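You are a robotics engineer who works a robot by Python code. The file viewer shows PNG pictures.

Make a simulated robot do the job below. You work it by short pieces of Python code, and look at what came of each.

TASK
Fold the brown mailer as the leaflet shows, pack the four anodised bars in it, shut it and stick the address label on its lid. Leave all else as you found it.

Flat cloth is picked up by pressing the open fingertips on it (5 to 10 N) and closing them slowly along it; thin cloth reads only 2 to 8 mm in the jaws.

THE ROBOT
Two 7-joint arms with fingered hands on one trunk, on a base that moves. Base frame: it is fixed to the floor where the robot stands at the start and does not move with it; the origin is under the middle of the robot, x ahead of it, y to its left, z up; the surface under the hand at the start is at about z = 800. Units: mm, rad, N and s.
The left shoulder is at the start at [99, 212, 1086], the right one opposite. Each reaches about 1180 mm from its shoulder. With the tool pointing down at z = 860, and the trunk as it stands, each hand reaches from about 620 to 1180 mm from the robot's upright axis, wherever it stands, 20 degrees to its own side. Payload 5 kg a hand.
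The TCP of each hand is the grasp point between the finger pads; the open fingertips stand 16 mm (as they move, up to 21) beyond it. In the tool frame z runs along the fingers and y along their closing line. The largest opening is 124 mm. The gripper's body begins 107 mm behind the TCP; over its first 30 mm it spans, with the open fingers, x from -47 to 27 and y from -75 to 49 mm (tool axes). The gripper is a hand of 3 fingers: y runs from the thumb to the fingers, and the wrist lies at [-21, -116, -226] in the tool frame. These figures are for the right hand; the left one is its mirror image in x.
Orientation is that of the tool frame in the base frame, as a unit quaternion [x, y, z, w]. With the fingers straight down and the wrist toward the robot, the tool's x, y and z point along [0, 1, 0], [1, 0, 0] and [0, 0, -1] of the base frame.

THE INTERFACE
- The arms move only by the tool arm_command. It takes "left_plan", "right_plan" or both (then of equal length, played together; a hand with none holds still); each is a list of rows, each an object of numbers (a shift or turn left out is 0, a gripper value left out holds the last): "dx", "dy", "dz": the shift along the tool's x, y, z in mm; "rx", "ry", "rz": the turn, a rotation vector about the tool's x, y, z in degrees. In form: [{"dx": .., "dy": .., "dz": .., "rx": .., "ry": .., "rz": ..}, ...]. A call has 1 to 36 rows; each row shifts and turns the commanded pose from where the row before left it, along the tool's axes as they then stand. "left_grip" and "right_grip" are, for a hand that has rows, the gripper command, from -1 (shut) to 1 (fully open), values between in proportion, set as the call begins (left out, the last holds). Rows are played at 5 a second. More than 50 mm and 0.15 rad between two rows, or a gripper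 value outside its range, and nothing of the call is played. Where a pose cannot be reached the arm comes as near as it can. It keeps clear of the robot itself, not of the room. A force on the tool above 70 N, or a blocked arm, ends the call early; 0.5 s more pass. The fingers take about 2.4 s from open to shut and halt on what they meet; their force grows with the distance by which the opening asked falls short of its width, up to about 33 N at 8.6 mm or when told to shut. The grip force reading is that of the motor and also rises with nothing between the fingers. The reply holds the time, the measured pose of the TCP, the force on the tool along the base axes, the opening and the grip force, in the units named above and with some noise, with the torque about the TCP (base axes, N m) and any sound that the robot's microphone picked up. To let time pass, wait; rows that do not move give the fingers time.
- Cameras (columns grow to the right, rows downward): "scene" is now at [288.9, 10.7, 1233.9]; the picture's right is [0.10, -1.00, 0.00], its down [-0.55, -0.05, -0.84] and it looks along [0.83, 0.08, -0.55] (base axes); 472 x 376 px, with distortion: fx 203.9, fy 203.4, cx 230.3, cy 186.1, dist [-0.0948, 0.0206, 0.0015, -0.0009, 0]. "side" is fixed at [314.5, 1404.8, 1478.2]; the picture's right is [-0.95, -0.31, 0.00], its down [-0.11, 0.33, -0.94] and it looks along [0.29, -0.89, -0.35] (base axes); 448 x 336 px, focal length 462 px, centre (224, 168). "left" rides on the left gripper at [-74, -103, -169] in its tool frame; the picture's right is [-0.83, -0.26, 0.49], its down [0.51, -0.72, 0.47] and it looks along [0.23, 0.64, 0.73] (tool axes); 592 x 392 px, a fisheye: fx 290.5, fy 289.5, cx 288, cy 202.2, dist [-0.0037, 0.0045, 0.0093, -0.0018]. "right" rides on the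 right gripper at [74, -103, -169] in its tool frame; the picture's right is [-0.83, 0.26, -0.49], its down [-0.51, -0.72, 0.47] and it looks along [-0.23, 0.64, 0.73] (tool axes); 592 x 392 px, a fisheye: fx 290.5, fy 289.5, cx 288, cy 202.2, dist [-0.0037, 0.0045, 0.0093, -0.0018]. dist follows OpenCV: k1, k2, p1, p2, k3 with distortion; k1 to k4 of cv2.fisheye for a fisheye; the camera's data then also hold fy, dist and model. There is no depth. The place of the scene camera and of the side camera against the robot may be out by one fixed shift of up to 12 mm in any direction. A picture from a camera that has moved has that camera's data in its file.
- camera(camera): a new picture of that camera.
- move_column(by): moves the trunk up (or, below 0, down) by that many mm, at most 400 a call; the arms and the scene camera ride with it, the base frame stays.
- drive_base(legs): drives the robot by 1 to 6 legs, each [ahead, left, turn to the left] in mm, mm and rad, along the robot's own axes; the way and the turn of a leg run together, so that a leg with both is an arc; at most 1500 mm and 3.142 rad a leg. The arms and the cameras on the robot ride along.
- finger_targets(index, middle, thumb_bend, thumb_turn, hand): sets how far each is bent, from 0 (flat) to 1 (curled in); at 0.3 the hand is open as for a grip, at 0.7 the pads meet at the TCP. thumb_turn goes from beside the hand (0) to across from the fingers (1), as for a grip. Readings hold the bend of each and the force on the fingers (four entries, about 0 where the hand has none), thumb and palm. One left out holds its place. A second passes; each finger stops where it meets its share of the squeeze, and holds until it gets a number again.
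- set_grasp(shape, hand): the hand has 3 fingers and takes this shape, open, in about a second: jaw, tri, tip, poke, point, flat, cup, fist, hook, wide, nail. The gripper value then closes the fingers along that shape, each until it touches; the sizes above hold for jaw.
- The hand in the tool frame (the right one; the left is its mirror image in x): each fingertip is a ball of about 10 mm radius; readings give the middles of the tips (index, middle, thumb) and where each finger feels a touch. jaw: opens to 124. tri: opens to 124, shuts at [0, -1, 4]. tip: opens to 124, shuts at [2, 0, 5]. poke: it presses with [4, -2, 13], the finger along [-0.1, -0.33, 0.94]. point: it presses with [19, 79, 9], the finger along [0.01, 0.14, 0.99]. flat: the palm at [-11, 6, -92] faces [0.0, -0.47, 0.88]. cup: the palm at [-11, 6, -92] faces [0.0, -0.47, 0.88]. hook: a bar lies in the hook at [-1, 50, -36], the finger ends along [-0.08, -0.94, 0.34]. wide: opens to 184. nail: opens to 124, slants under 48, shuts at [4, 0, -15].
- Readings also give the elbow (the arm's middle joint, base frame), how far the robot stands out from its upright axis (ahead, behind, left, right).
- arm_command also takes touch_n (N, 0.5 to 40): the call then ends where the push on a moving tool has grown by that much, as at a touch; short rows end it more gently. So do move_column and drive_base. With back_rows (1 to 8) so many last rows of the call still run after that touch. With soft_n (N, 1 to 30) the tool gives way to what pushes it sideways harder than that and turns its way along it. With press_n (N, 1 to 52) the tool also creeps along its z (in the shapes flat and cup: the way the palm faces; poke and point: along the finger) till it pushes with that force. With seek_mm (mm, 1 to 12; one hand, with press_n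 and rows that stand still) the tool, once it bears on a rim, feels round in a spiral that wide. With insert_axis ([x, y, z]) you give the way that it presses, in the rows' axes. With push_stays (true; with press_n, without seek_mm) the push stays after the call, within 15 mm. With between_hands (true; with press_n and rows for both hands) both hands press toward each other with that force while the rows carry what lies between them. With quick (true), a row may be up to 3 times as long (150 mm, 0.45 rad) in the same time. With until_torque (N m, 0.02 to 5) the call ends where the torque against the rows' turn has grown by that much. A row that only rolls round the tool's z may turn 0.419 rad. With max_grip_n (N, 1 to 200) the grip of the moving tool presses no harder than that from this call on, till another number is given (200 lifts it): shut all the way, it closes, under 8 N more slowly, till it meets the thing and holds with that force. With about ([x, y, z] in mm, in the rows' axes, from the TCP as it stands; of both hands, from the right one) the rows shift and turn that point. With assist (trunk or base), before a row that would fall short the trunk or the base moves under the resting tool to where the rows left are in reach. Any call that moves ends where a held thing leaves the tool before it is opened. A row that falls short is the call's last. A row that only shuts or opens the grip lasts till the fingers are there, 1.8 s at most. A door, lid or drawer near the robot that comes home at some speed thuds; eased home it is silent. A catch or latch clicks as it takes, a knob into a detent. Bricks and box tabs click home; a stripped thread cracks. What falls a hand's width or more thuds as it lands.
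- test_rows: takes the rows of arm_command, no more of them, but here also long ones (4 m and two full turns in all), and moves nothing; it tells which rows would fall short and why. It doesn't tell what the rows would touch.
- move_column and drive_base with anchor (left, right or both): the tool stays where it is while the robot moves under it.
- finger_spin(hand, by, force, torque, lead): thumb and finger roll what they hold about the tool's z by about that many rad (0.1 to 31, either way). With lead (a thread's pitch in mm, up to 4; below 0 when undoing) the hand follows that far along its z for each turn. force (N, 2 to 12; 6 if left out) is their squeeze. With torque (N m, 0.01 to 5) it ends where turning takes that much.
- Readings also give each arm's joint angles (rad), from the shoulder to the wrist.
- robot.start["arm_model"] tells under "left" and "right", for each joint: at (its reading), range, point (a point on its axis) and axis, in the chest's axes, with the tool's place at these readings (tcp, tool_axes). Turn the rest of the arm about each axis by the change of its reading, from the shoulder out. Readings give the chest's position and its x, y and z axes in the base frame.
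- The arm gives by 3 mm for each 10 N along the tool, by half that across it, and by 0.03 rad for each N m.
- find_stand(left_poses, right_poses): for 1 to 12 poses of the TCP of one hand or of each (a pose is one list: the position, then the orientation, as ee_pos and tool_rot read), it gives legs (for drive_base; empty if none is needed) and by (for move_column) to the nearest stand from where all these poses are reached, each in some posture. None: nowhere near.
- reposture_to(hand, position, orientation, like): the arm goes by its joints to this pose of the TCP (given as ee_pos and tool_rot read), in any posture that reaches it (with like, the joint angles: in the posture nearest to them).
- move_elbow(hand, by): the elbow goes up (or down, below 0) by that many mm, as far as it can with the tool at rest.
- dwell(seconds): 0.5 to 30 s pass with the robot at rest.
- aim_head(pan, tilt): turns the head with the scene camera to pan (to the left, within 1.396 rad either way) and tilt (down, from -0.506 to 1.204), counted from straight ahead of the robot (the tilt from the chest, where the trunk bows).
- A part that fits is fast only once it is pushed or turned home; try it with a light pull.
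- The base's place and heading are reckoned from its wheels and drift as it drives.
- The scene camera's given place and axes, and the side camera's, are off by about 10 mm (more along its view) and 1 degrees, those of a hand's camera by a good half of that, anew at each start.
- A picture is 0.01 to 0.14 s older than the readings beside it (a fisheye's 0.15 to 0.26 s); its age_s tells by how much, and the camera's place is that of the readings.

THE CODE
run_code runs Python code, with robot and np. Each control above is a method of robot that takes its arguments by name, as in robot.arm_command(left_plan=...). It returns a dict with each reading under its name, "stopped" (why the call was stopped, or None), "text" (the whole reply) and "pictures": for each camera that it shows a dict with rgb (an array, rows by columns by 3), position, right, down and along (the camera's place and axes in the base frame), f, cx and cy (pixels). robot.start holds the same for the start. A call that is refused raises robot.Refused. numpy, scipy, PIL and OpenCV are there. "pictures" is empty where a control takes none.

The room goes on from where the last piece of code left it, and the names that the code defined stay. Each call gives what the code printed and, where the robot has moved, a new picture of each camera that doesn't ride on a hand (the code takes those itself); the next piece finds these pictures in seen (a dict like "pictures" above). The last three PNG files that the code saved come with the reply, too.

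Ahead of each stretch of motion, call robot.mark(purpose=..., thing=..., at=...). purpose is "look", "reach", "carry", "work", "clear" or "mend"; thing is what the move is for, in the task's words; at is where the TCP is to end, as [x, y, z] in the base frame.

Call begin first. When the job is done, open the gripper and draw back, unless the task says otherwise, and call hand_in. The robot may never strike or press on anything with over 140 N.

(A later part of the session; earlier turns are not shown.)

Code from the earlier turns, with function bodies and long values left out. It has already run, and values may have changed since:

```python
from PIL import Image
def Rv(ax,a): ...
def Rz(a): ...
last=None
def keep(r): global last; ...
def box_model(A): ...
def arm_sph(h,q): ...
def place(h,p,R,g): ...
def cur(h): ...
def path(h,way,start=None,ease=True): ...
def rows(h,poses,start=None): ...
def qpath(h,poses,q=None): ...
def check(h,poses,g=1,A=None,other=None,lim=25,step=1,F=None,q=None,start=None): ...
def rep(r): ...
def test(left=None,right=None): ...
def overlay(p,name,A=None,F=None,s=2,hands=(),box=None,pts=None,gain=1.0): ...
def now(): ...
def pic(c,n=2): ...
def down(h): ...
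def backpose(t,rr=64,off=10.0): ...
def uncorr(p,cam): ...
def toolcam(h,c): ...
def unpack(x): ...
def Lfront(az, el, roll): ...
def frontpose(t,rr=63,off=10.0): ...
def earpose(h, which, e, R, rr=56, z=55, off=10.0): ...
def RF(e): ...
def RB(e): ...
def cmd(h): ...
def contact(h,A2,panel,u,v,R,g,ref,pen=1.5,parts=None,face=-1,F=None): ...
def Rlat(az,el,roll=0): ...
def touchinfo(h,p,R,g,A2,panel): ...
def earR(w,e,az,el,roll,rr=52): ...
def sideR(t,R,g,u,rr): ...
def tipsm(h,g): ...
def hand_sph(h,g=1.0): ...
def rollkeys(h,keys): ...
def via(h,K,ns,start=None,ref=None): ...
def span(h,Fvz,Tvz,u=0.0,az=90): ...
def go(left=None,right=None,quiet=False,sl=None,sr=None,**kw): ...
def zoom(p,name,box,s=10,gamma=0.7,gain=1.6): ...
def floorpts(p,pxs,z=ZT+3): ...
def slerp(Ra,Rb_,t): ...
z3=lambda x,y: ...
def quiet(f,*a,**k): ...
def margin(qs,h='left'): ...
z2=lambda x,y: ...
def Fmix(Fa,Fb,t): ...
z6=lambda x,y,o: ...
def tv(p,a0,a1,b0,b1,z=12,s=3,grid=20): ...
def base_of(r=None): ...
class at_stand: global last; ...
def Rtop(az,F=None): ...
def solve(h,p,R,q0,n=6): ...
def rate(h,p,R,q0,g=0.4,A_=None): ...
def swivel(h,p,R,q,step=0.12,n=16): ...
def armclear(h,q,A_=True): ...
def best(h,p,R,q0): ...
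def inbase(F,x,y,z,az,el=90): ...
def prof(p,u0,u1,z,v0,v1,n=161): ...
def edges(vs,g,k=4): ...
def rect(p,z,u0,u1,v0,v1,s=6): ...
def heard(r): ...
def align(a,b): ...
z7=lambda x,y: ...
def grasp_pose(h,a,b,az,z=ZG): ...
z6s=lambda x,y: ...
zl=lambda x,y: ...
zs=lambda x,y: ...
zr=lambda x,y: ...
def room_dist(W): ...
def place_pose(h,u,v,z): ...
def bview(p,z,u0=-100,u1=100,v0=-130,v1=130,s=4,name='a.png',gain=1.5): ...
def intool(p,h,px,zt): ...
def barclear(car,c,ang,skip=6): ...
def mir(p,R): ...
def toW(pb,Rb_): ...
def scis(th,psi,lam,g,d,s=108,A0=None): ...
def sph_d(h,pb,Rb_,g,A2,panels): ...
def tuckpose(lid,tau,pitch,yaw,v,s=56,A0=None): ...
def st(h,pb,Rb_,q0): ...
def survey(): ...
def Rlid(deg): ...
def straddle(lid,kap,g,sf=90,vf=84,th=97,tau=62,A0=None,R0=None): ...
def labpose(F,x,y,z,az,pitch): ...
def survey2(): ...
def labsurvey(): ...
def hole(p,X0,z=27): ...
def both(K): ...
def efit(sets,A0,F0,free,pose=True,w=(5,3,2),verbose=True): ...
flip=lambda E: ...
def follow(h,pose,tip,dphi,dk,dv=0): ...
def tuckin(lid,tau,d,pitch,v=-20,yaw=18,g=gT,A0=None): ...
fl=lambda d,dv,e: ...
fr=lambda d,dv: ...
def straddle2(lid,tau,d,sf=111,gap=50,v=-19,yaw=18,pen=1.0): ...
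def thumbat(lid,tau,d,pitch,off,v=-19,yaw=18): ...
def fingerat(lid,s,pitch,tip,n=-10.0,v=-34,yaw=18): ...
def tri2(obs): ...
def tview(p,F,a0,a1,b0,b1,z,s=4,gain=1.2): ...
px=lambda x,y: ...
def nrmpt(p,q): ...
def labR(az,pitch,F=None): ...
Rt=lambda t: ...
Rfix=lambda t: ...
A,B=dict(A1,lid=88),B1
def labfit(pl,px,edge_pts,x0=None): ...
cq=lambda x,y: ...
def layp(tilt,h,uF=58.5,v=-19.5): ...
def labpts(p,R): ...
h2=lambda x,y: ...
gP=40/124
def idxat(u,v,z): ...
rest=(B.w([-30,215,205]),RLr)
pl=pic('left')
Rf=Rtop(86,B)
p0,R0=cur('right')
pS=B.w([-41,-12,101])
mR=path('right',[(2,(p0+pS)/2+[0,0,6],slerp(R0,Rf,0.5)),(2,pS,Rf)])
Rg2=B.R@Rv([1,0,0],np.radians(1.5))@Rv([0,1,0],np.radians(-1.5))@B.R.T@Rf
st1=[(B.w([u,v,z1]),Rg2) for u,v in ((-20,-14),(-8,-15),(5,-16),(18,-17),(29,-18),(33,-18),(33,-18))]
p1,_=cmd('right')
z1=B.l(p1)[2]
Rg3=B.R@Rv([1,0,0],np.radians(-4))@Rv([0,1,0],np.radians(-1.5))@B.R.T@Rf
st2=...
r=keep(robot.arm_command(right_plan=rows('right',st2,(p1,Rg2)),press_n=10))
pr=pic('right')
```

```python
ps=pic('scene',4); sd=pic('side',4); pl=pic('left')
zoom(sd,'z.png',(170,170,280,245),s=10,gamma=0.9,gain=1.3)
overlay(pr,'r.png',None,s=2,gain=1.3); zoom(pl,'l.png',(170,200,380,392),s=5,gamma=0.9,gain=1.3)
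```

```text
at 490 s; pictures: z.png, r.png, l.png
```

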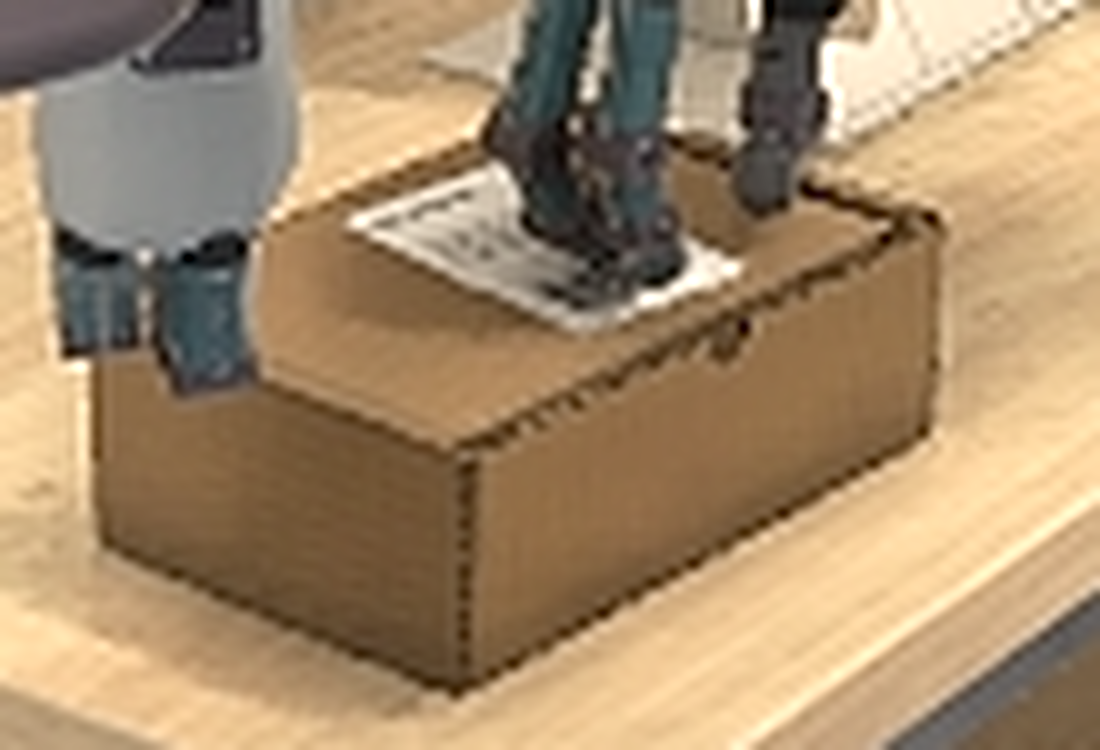

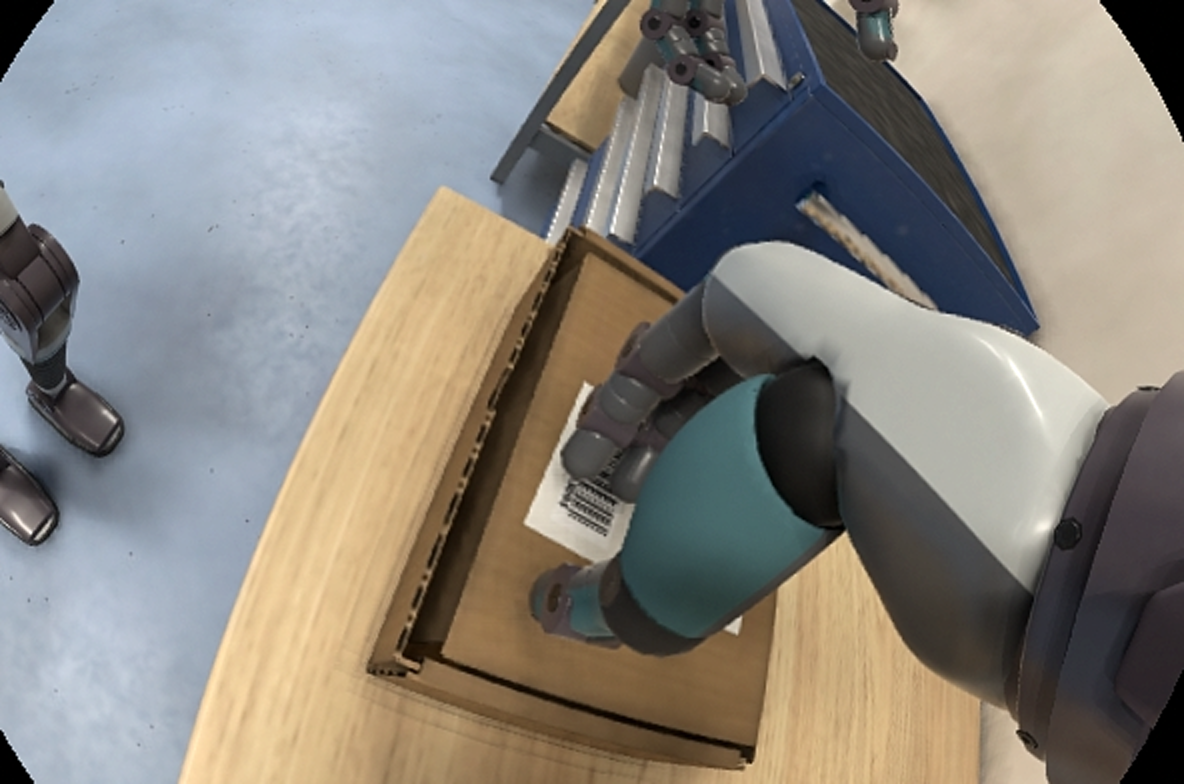

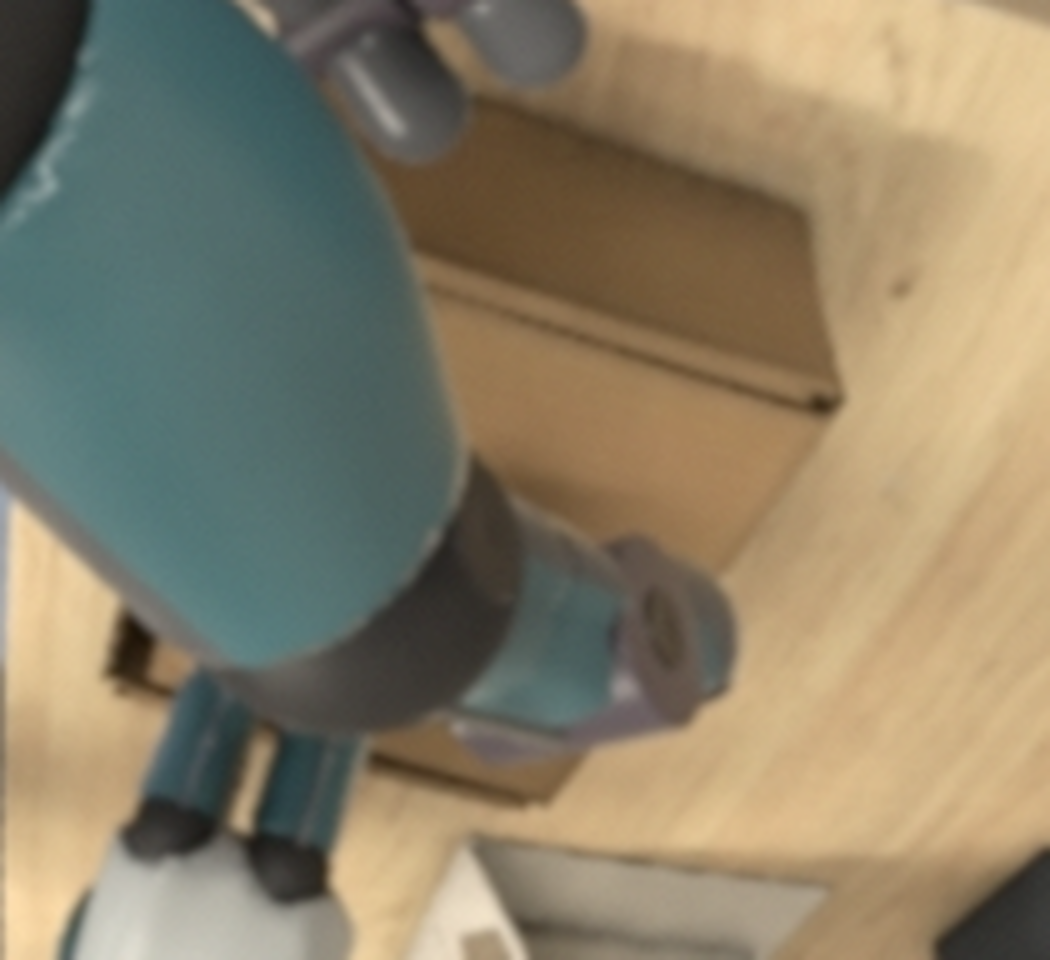

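```python
A=dict(A,back=86.5,lid=94.5,tuck=85,front=86); PG=box_model(A)
pR,RR0=cur('right'); pL,RL0=cur('left'); sR=cmd('right')
tI=np.array(last['right_fingertips'][0]); tL=np.array(last['left_fingertips'][0])
RLq=Rz(np.radians(6))@RL0
gl=75/124
def Lat(u,v,z): return B.w([u,v,z])-RLq@tL,RLq
def Rat(u,v,z): return B.w([u,v,z])-Rf@tI,Rf
mR=path('right',[(2,pR+[0,0,22],None),(4,Rat(85,-12,118)[0],Rf),(2,*Rat(104,-10,92)),(2,*Rat(101,-8,68))])
mL=path('left',[(5,*Lat(-100,105,118)),(3,*Lat(-108,15,72)),(2,*Lat(-99,-2,62))])
qsL=qpath('left',mL)
check('left',mL,gl,A,None,lim=14); check('right',mR,gP,A,[np.vstack([place('left',*k,gl)[0],arm_sph('left',q)]) for k,(q,e) in zip(mL,qsL)],lim=14)
print([round(q[3],2) for q,e in qsL]); test(left=mL,right=mR)
```

```text
left 10 rows, max (np.float64(39.2), np.float64(0.031))
   3 []  j4 near limit
   4 []  j4 near limit
   5 []  j4 near limit
   6 ['front:idx_tip:12']  j4 near limit
   7 ['front:idx_tip:10']  
   8 ['front:idx_tip:5']  
   9 ['front:idx_tip:2']  
   q end [ 1.89  0.81 -1.98  2.35  0.73 -1.1  -1.73] elbow [  6. 287. 450.]
right 10 rows, max (np.float64(43.4), np.float64(0.025))
   0 ['lid:thb_tip:4']  
   7 ['back:idx_tip:11', 'lid:idx_tip:11']  
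   8 ['back:idx:9', 'lid:idx:9']  
   9 ['back:idx:7', 'lid:idx:7']  
   q end [ 1.43  0.33 -1.09  1.28  1.5  -1.24 -0.88] elbow [-105. -583.  271.]
[np.float64(2.32), np.float64(2.37), np.float64(2.41), np.float64(2.44), np.float64(2.46), np.float64(2.45), np.float64(2.42), np.float64(2.39), np.float64(2.36), np.float64(2.35)]
test: every row is in reach
left fingertips at the last pose, as now bent (base frame): [[659.0, 125.0, 863.0], [640.0, 110.0, 864.0], [682.0, 89.0, 953.0]]
right fingertips at the last pose, as now bent (base frame): [[838.0, 39.0, 864.0], [859.0, 30.0, 865.0], [817.0, -17.0, 866.0]]
at 490 s; pictures: scene, side
```

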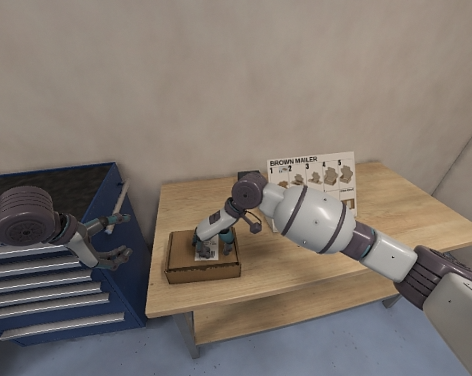

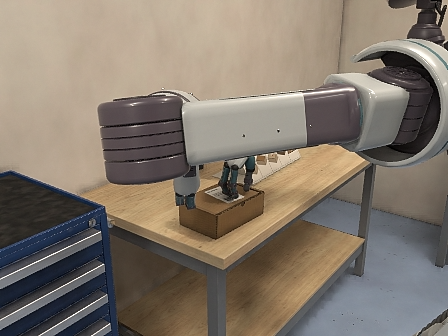

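```python
mL=path('left',[(5,*Lat(-98,105,115)),(3,*Lat(-107,15,72)),(2,*Lat(-100,-2,62))])
robot.mark(purpose='mend',thing='walls of the mailer',at=Rat(90,-8,68)[0].tolist())
r=go(left=mL,right=mR,sr=sR)
pr=pic('right'); Image.fromarray(tview(pr,B,-110,110,-140,140,81,4)).save('b.png')
if not r['stopped']:
    sqL=[Lat(u,-2,62) for u in (-97,-94,-92,-90,-88.5,-87)]; sqR=[Rat(u,-8,68) for u in (97,93,90,87,84,81)]
    r=go(left=sqL,right=sqR,sl=mL[-1],sr=mR[-1],touch_n=9)
pr=pic('right'); Image.fromarray(tview(pr,B,-110,110,-140,140,81,4)).save('a.png'); pl=pic('left'); Image.fromarray(tview(pl,B,-110,110,-140,140,81,4)).save('c.png')
```

```text
t 492.6 stopped: None
  left tcp(B) [-85.3 -14.4 108.5] tips [[-99, 0, 63], [-109, -21, 63], [-62, -24, 152]] F [ 0.  -0.1 -0.4] ff [0.0, 0.0, 0.0, 0.0, 0.1, 0.0] gap 75.0 q [1.87, 0.82, -1.96, 2.35, 0.74, -1.11, -1.75]
  right tcp(B) [105.7 -36.2  71.6] tips [[100, -5, 66], [123, -8, 68], [104, -66, 67]] F [-0.9  0.4  0.2] ff [0.0, 0.0, 0.0, 0.0, 0.0, 0.0] gap 39.4 q [1.42, 0.33, -1.09, 1.29, 1.48, -1.25, -0.88]
  > left joints allow a turn about the tool's z of: [1.745, -3.316]
  > right joints allow a turn about the tool's z of: [2.443, -2.094]
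t 494.4 stopped: None
  left tcp(B) [-75.8 -13.8 108.2] tips [[-90, 0, 59], [-100, -20, 63], [-52, -25, 153]] F [-4.7 -0.8  0.2] ff [4.3, 0.0, 0.0, 0.0, 0.0, 0.0] gap 78.4 q [1.88, 0.82, -1.96, 2.32, 0.77, -1.09, -1.78]
  right tcp(B) [ 89.9 -36.   73.2] tips [[84, -5, 67], [107, -8, 69], [88, -66, 69]] F [ 6.1 -0.8  0.6] ff [6.2, 0.0, 0.1, 0.0, 0.1, 0.1] gap 39.4 q [1.4, 0.36, -1.09, 1.36, 1.47, -1.25, -0.84]
  > left_touch: [[-13.1, 52.9, 13.8], -, -]
  > right_touch: [[16.9, 39.7, -10.0], -, -]
  > left joints allow a turn about the tool's z of: [1.745, -3.316]
  > right joints allow a turn about the tool's z of: [2.443, -2.269]
at 494 s; pictures: scene, side, b.png, a.png, c.png
```

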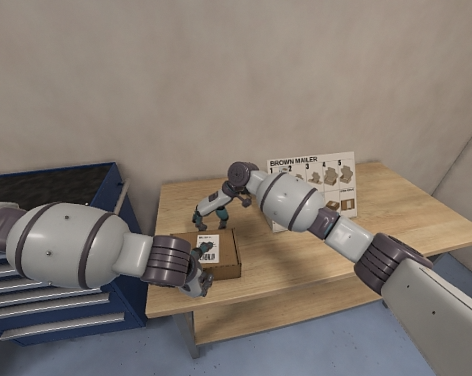

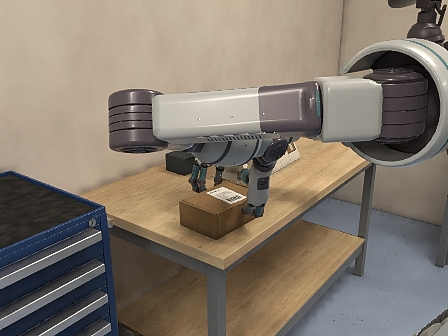

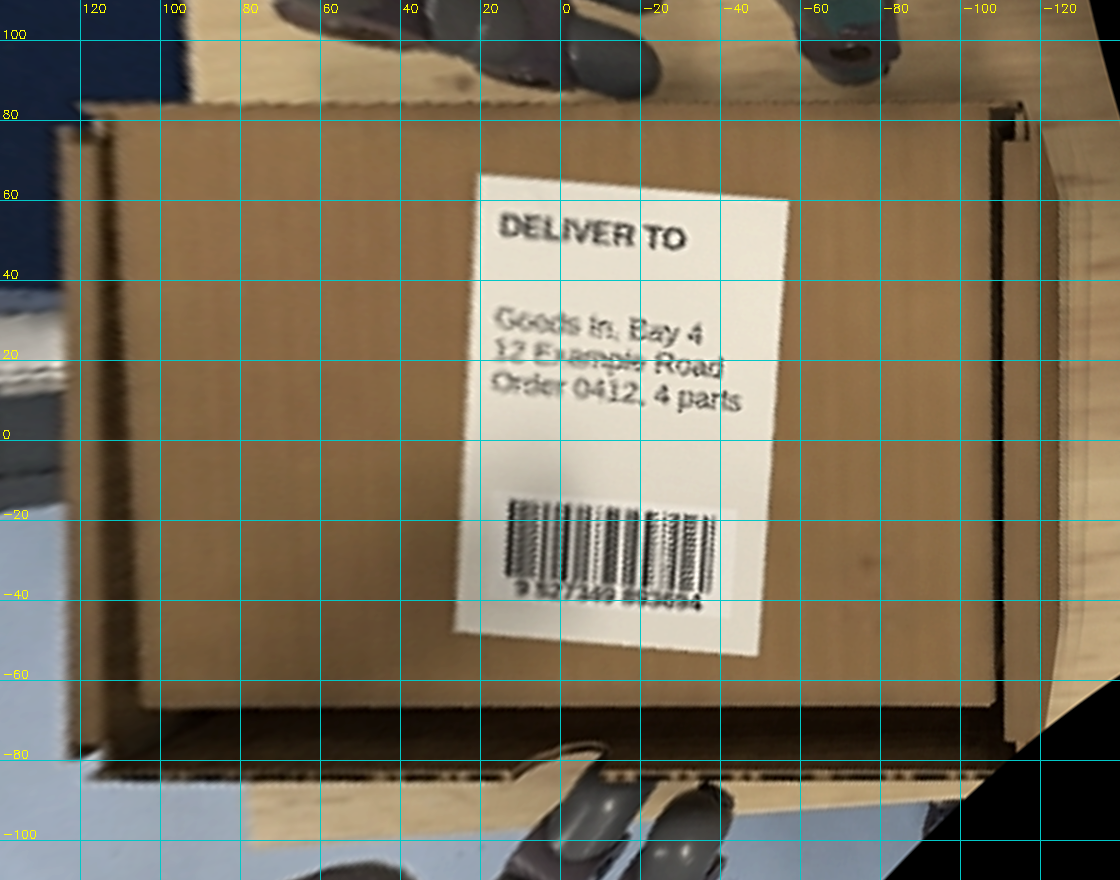

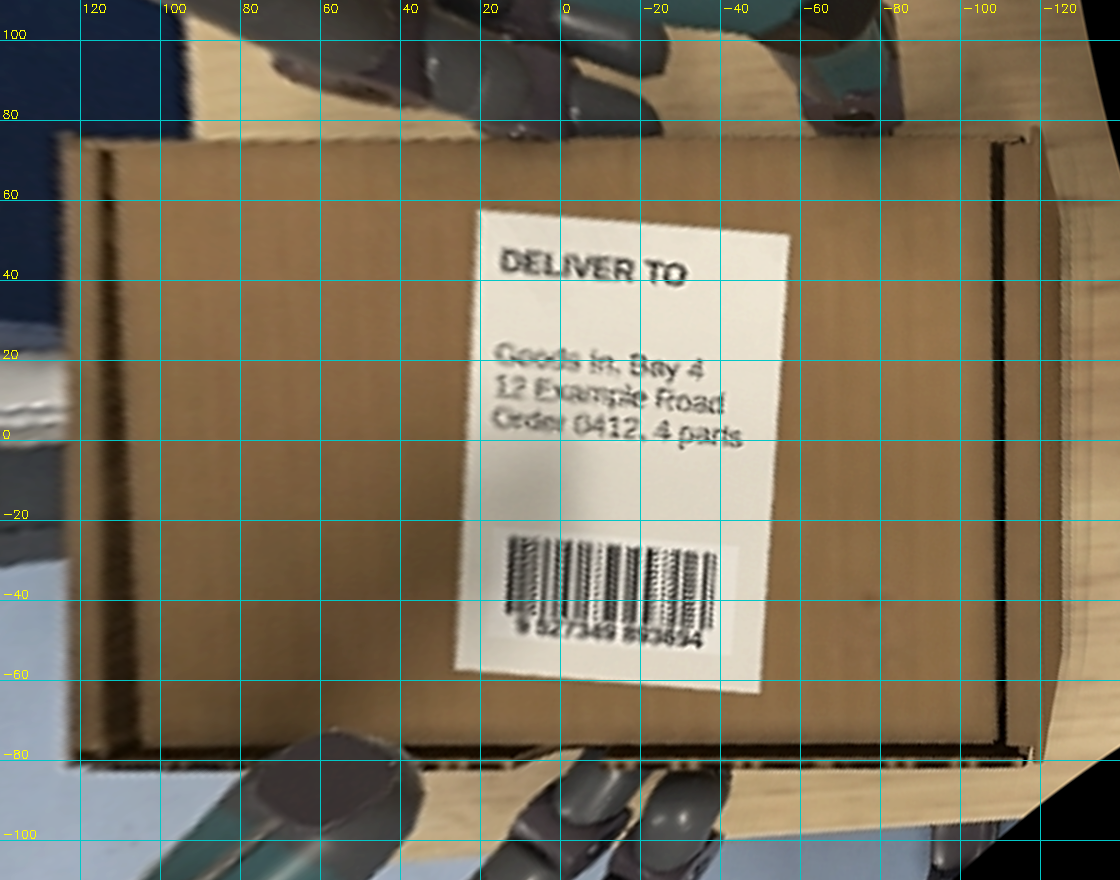

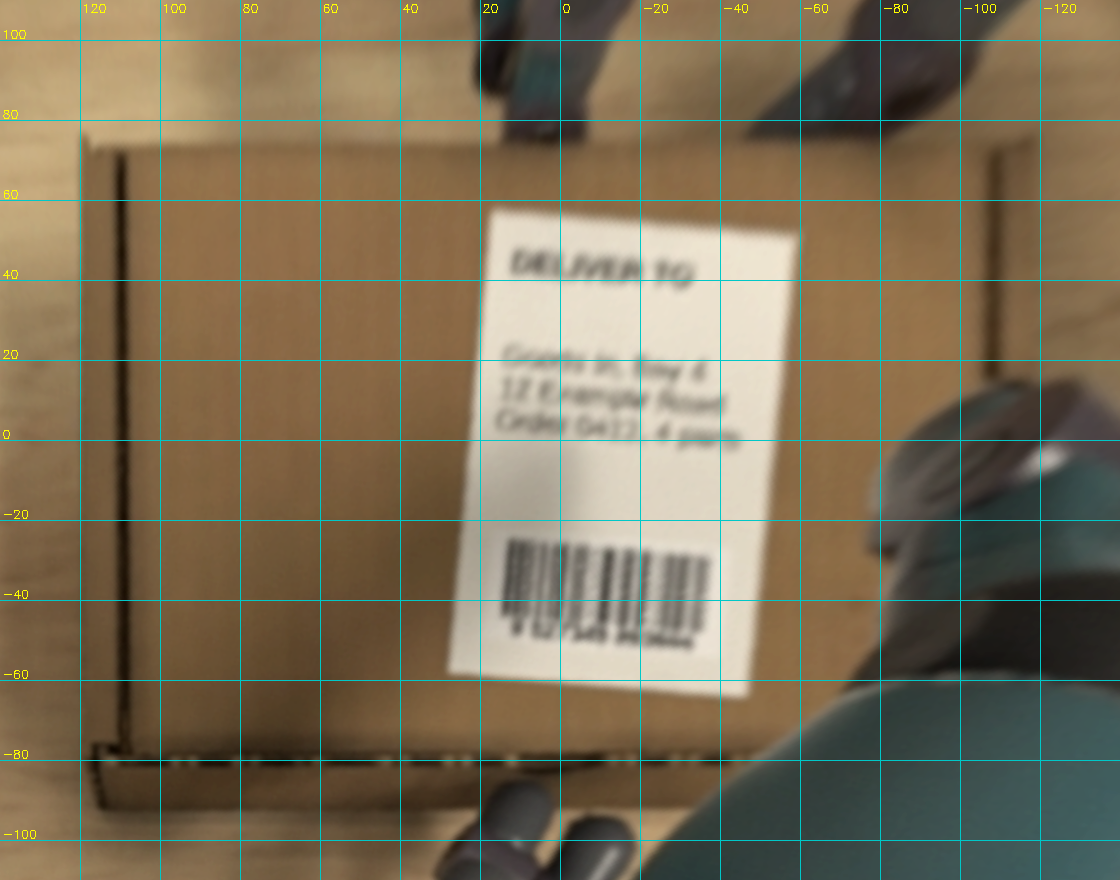

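```python
A=dict(A,back=91,lid=90,tuck=90,front=89); PG=box_model(A)
oL=path('left',[(2,*Lat(-105,0,63)),(4,*Lat(-108,95,105)),(5,*rest)],start=sqL[-1])
endR=(B.w([20,-165,235]),Rtop(70,B))
oR=path('right',[(2,*Rat(104,-8,70)),(4,Rat(104,-25,150)[0],Rf),(5,*endR)],start=sqR[-1])
check('left',oL,0.7,A,None,lim=10,start=sqL[-1]); check('right',oR,0.7,A,[place('left',*k,0.7)[0] for k in oL],lim=25,start=sqR[-1])
robot.mark(purpose='clear',thing='mailer',at=endR[0].tolist())
r=go(left=oL[:3],right=oR[:3],sl=sqL[-1],sr=sqR[-1],quiet=True)
r=go(left=oL[3:],right=oR[3:],sl=oL[2],sr=oR[2],left_grip=0.35,right_grip=1)
ps=pic('scene',4); sd=pic('side',4); pl=pic('left'); pr=pic('right')
zoom(sd,'z.png',(150,130,310,250),s=7,gamma=0.9,gain=1.3); overlay(pr,'r.png',None,s=2,gain=1.3)
Image.fromarray(tview(pr,B,-110,110,-140,140,82,4)).save('a.png')
```

```text
left 11 rows, max (np.float64(41.3), np.float64(0.032))
   0 ['front:idx_tip:4']  
   3 []  j4 near limit
   4 []  j4 near limit
   5 []  j4 near limit
   6 []  j4 near limit
   7 []  j4 near limit
   q end [ 2.17  1.42 -2.01  2.3   1.29 -0.93 -2.67] elbow [-206.  476.  498.]
right 11 rows, max (np.float64(45.5), np.float64(0.083))
   0 ['back:idx:6', 'lid:idx:6', 'earBR:thb:20', 'dustR:thb:14', 'outR:thb:21', 'stripR:thb:16', 'inR:thb:17']  
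   1 ['back:idx:18', 'lid:idx:18', 'dustR:thb:24', 'stripR:thb:25']  
   2 ['back:idx:19', 'lid:idx:19', 'dustR:thb:24']  
   3 ['back:idx_tip:24', 'lid:idx_tip:24']  
   q end [ 1.46  0.7  -0.95  1.78  1.51 -1.32 -0.42] elbow [-194. -725.  324.]
t 497.8 stopped: None
  left tcp(B) [-26.5 216.  205. ] tips [[-47, 236, 140], [-61, 216, 140], [5, 199, 269]] F [ 0.7 -1.4 -0.3] ff [0.1, 0.0, 0.0, 0.0, 0.0, 0.0] gap 125.1 q [2.15, 1.42, -1.97, 2.29, 1.32, -0.94, -2.69]
  right tcp(B) [  22.5 -165.1  234.9] tips [[38, -95, 231], [61, -104, 230], [-1, -233, 234]] F [-0.3 -0.   0.6] ff [0.1, 0.0, 0.0, 0.1, 0.0, 0.1] gap 119.5 q [1.48, 0.7, -0.96, 1.78, 1.51, -1.32, -0.42]
  > left joints allow a turn about the tool's z of: [1.571, -1.571]
  > right joints allow a turn about the tool's z of: [3.142, -2.793]
at 498 s; pictures: scene, side, z.png, r.png, a.png
```

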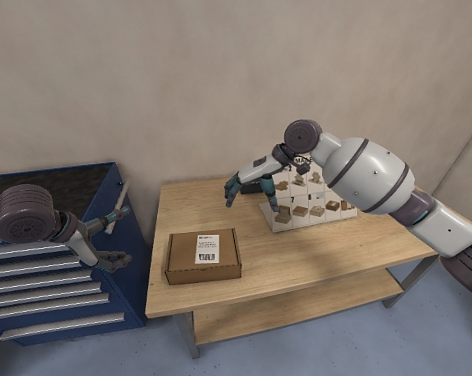

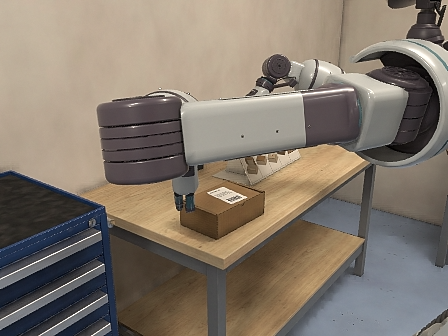

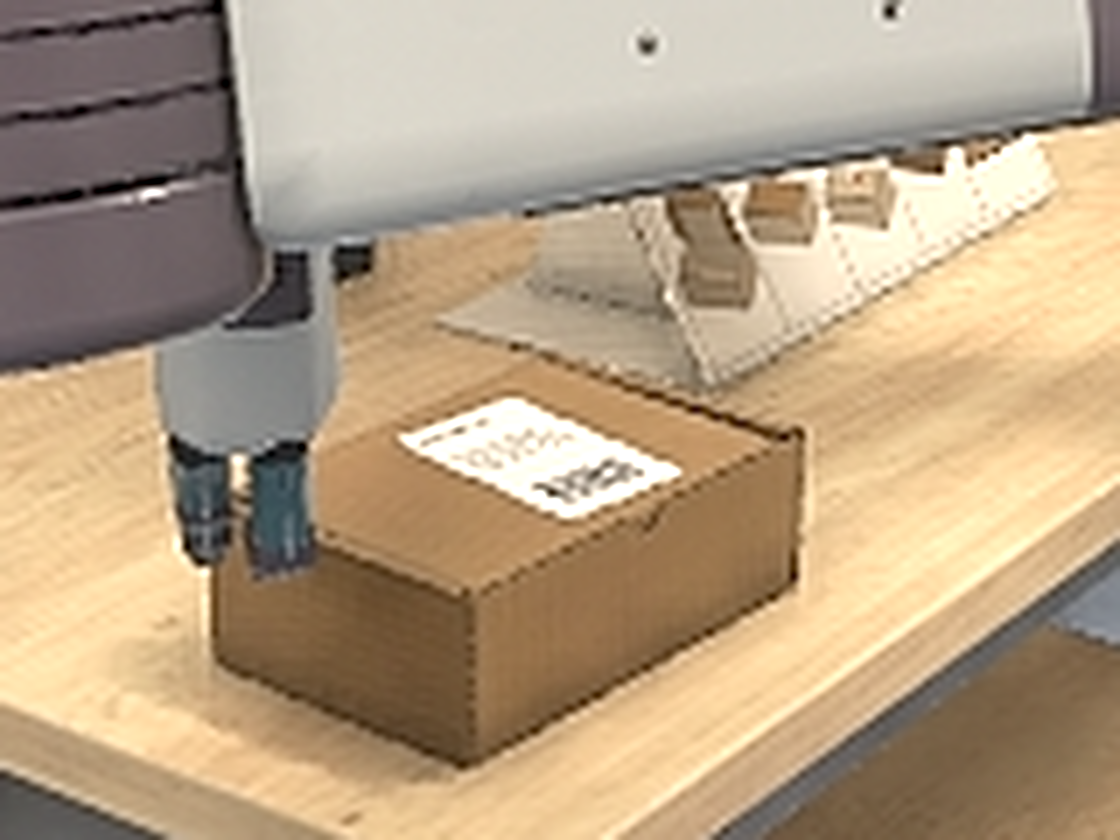

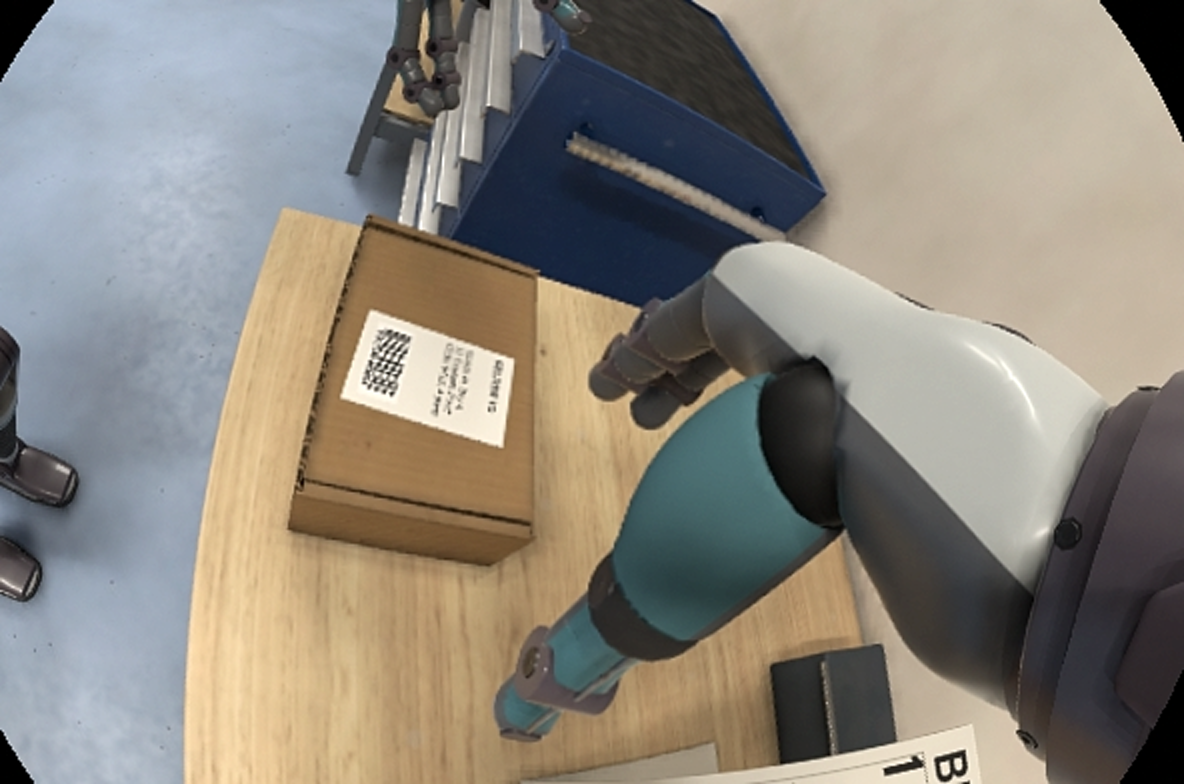

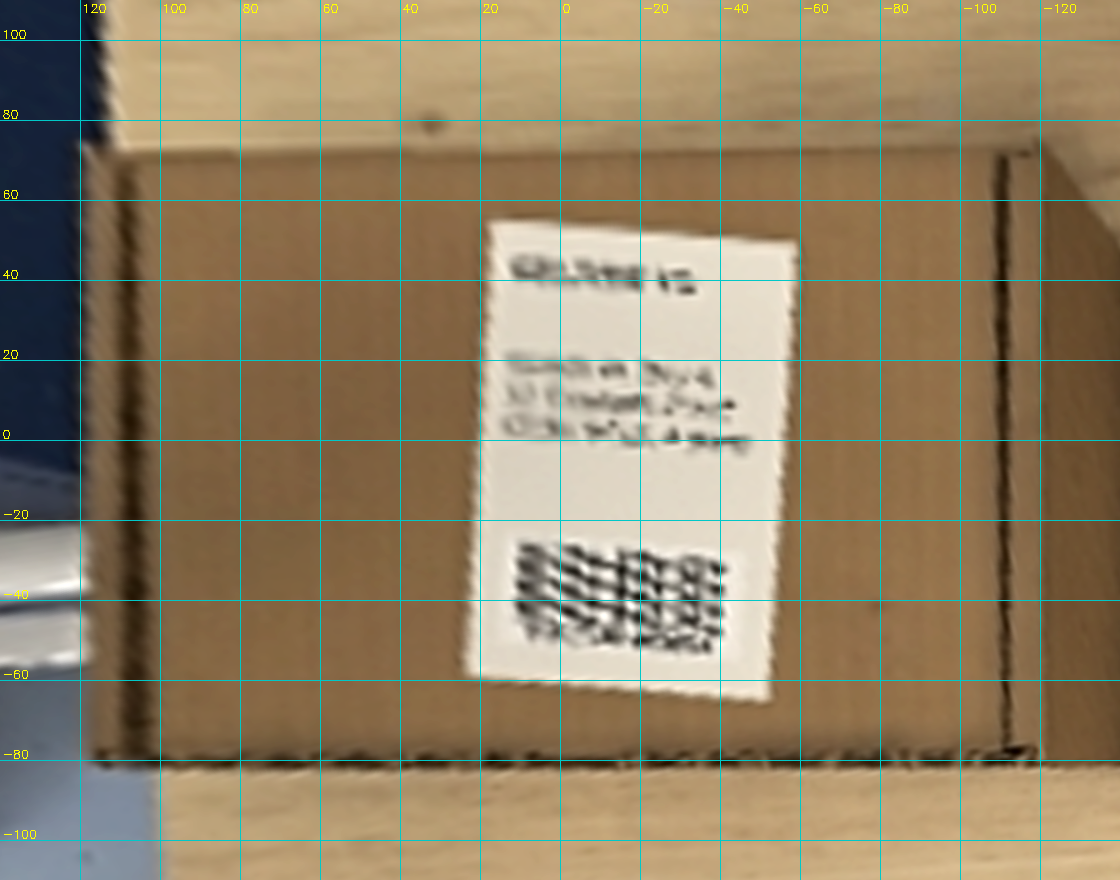

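```python
from PIL import Image
import numpy as np
for c in ["scene","side","right"]:
    r = robot.camera(camera=c)
    p = r["pictures"][c]
    im = Image.fromarray(np.asarray(p["rgb"]).astype(np.uint8))
    im = im.resize((im.width*2, im.height*2), Image.LANCZOS)
    im.save(f"final_{c}.png")
print(r["text"][:1500])
```

```text
taken
at 498 s; pictures: final_scene.png, final_side.png, final_right.png
```

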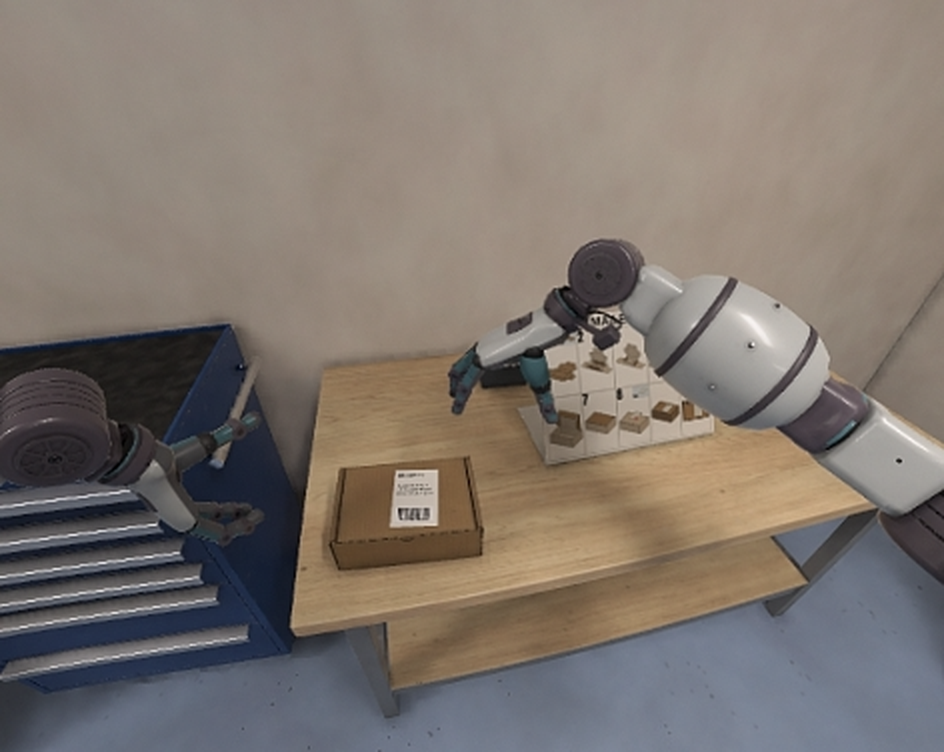

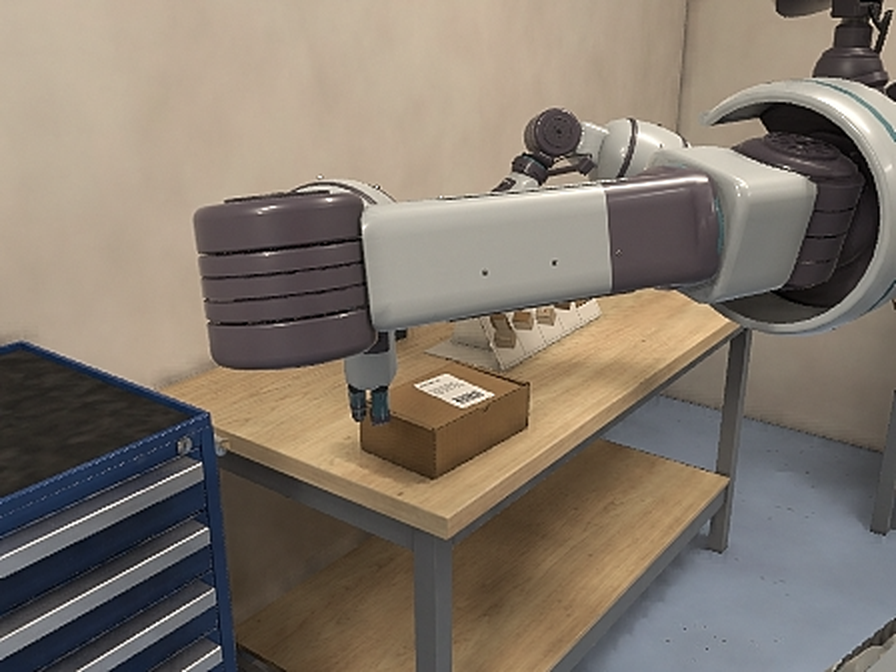

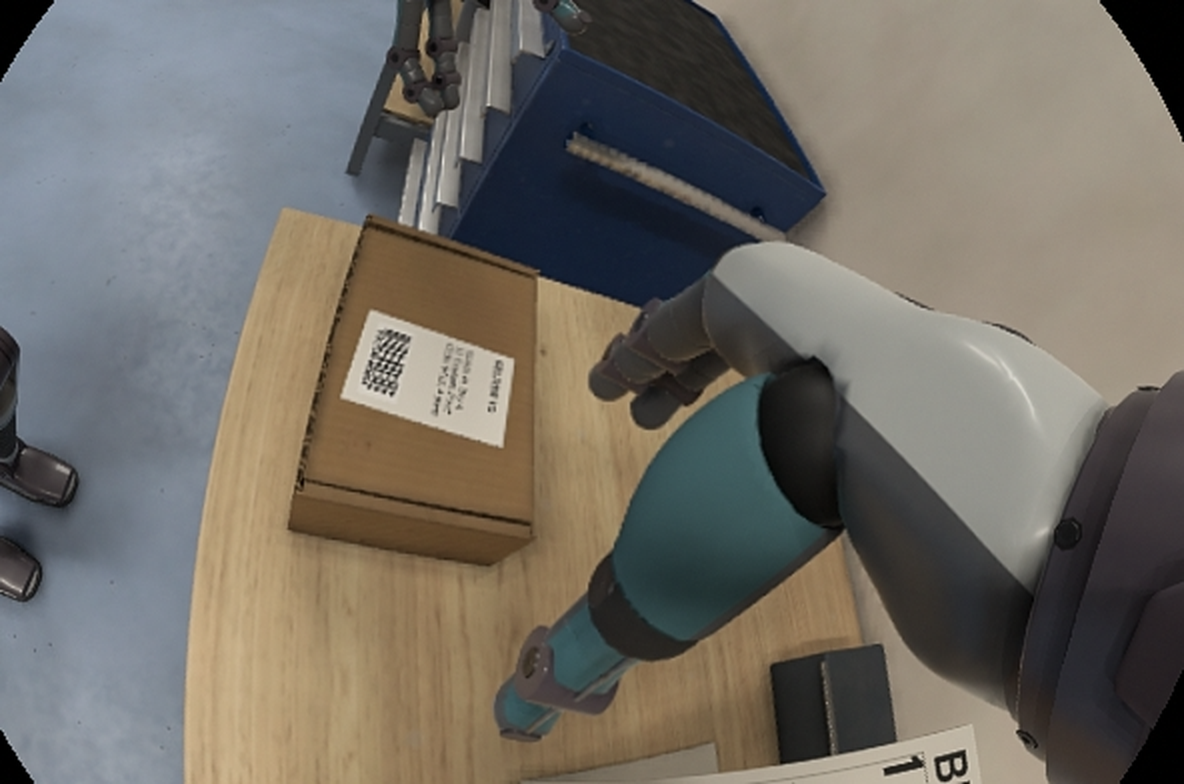

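Request:
hand_in()

```text
Handed in.
```

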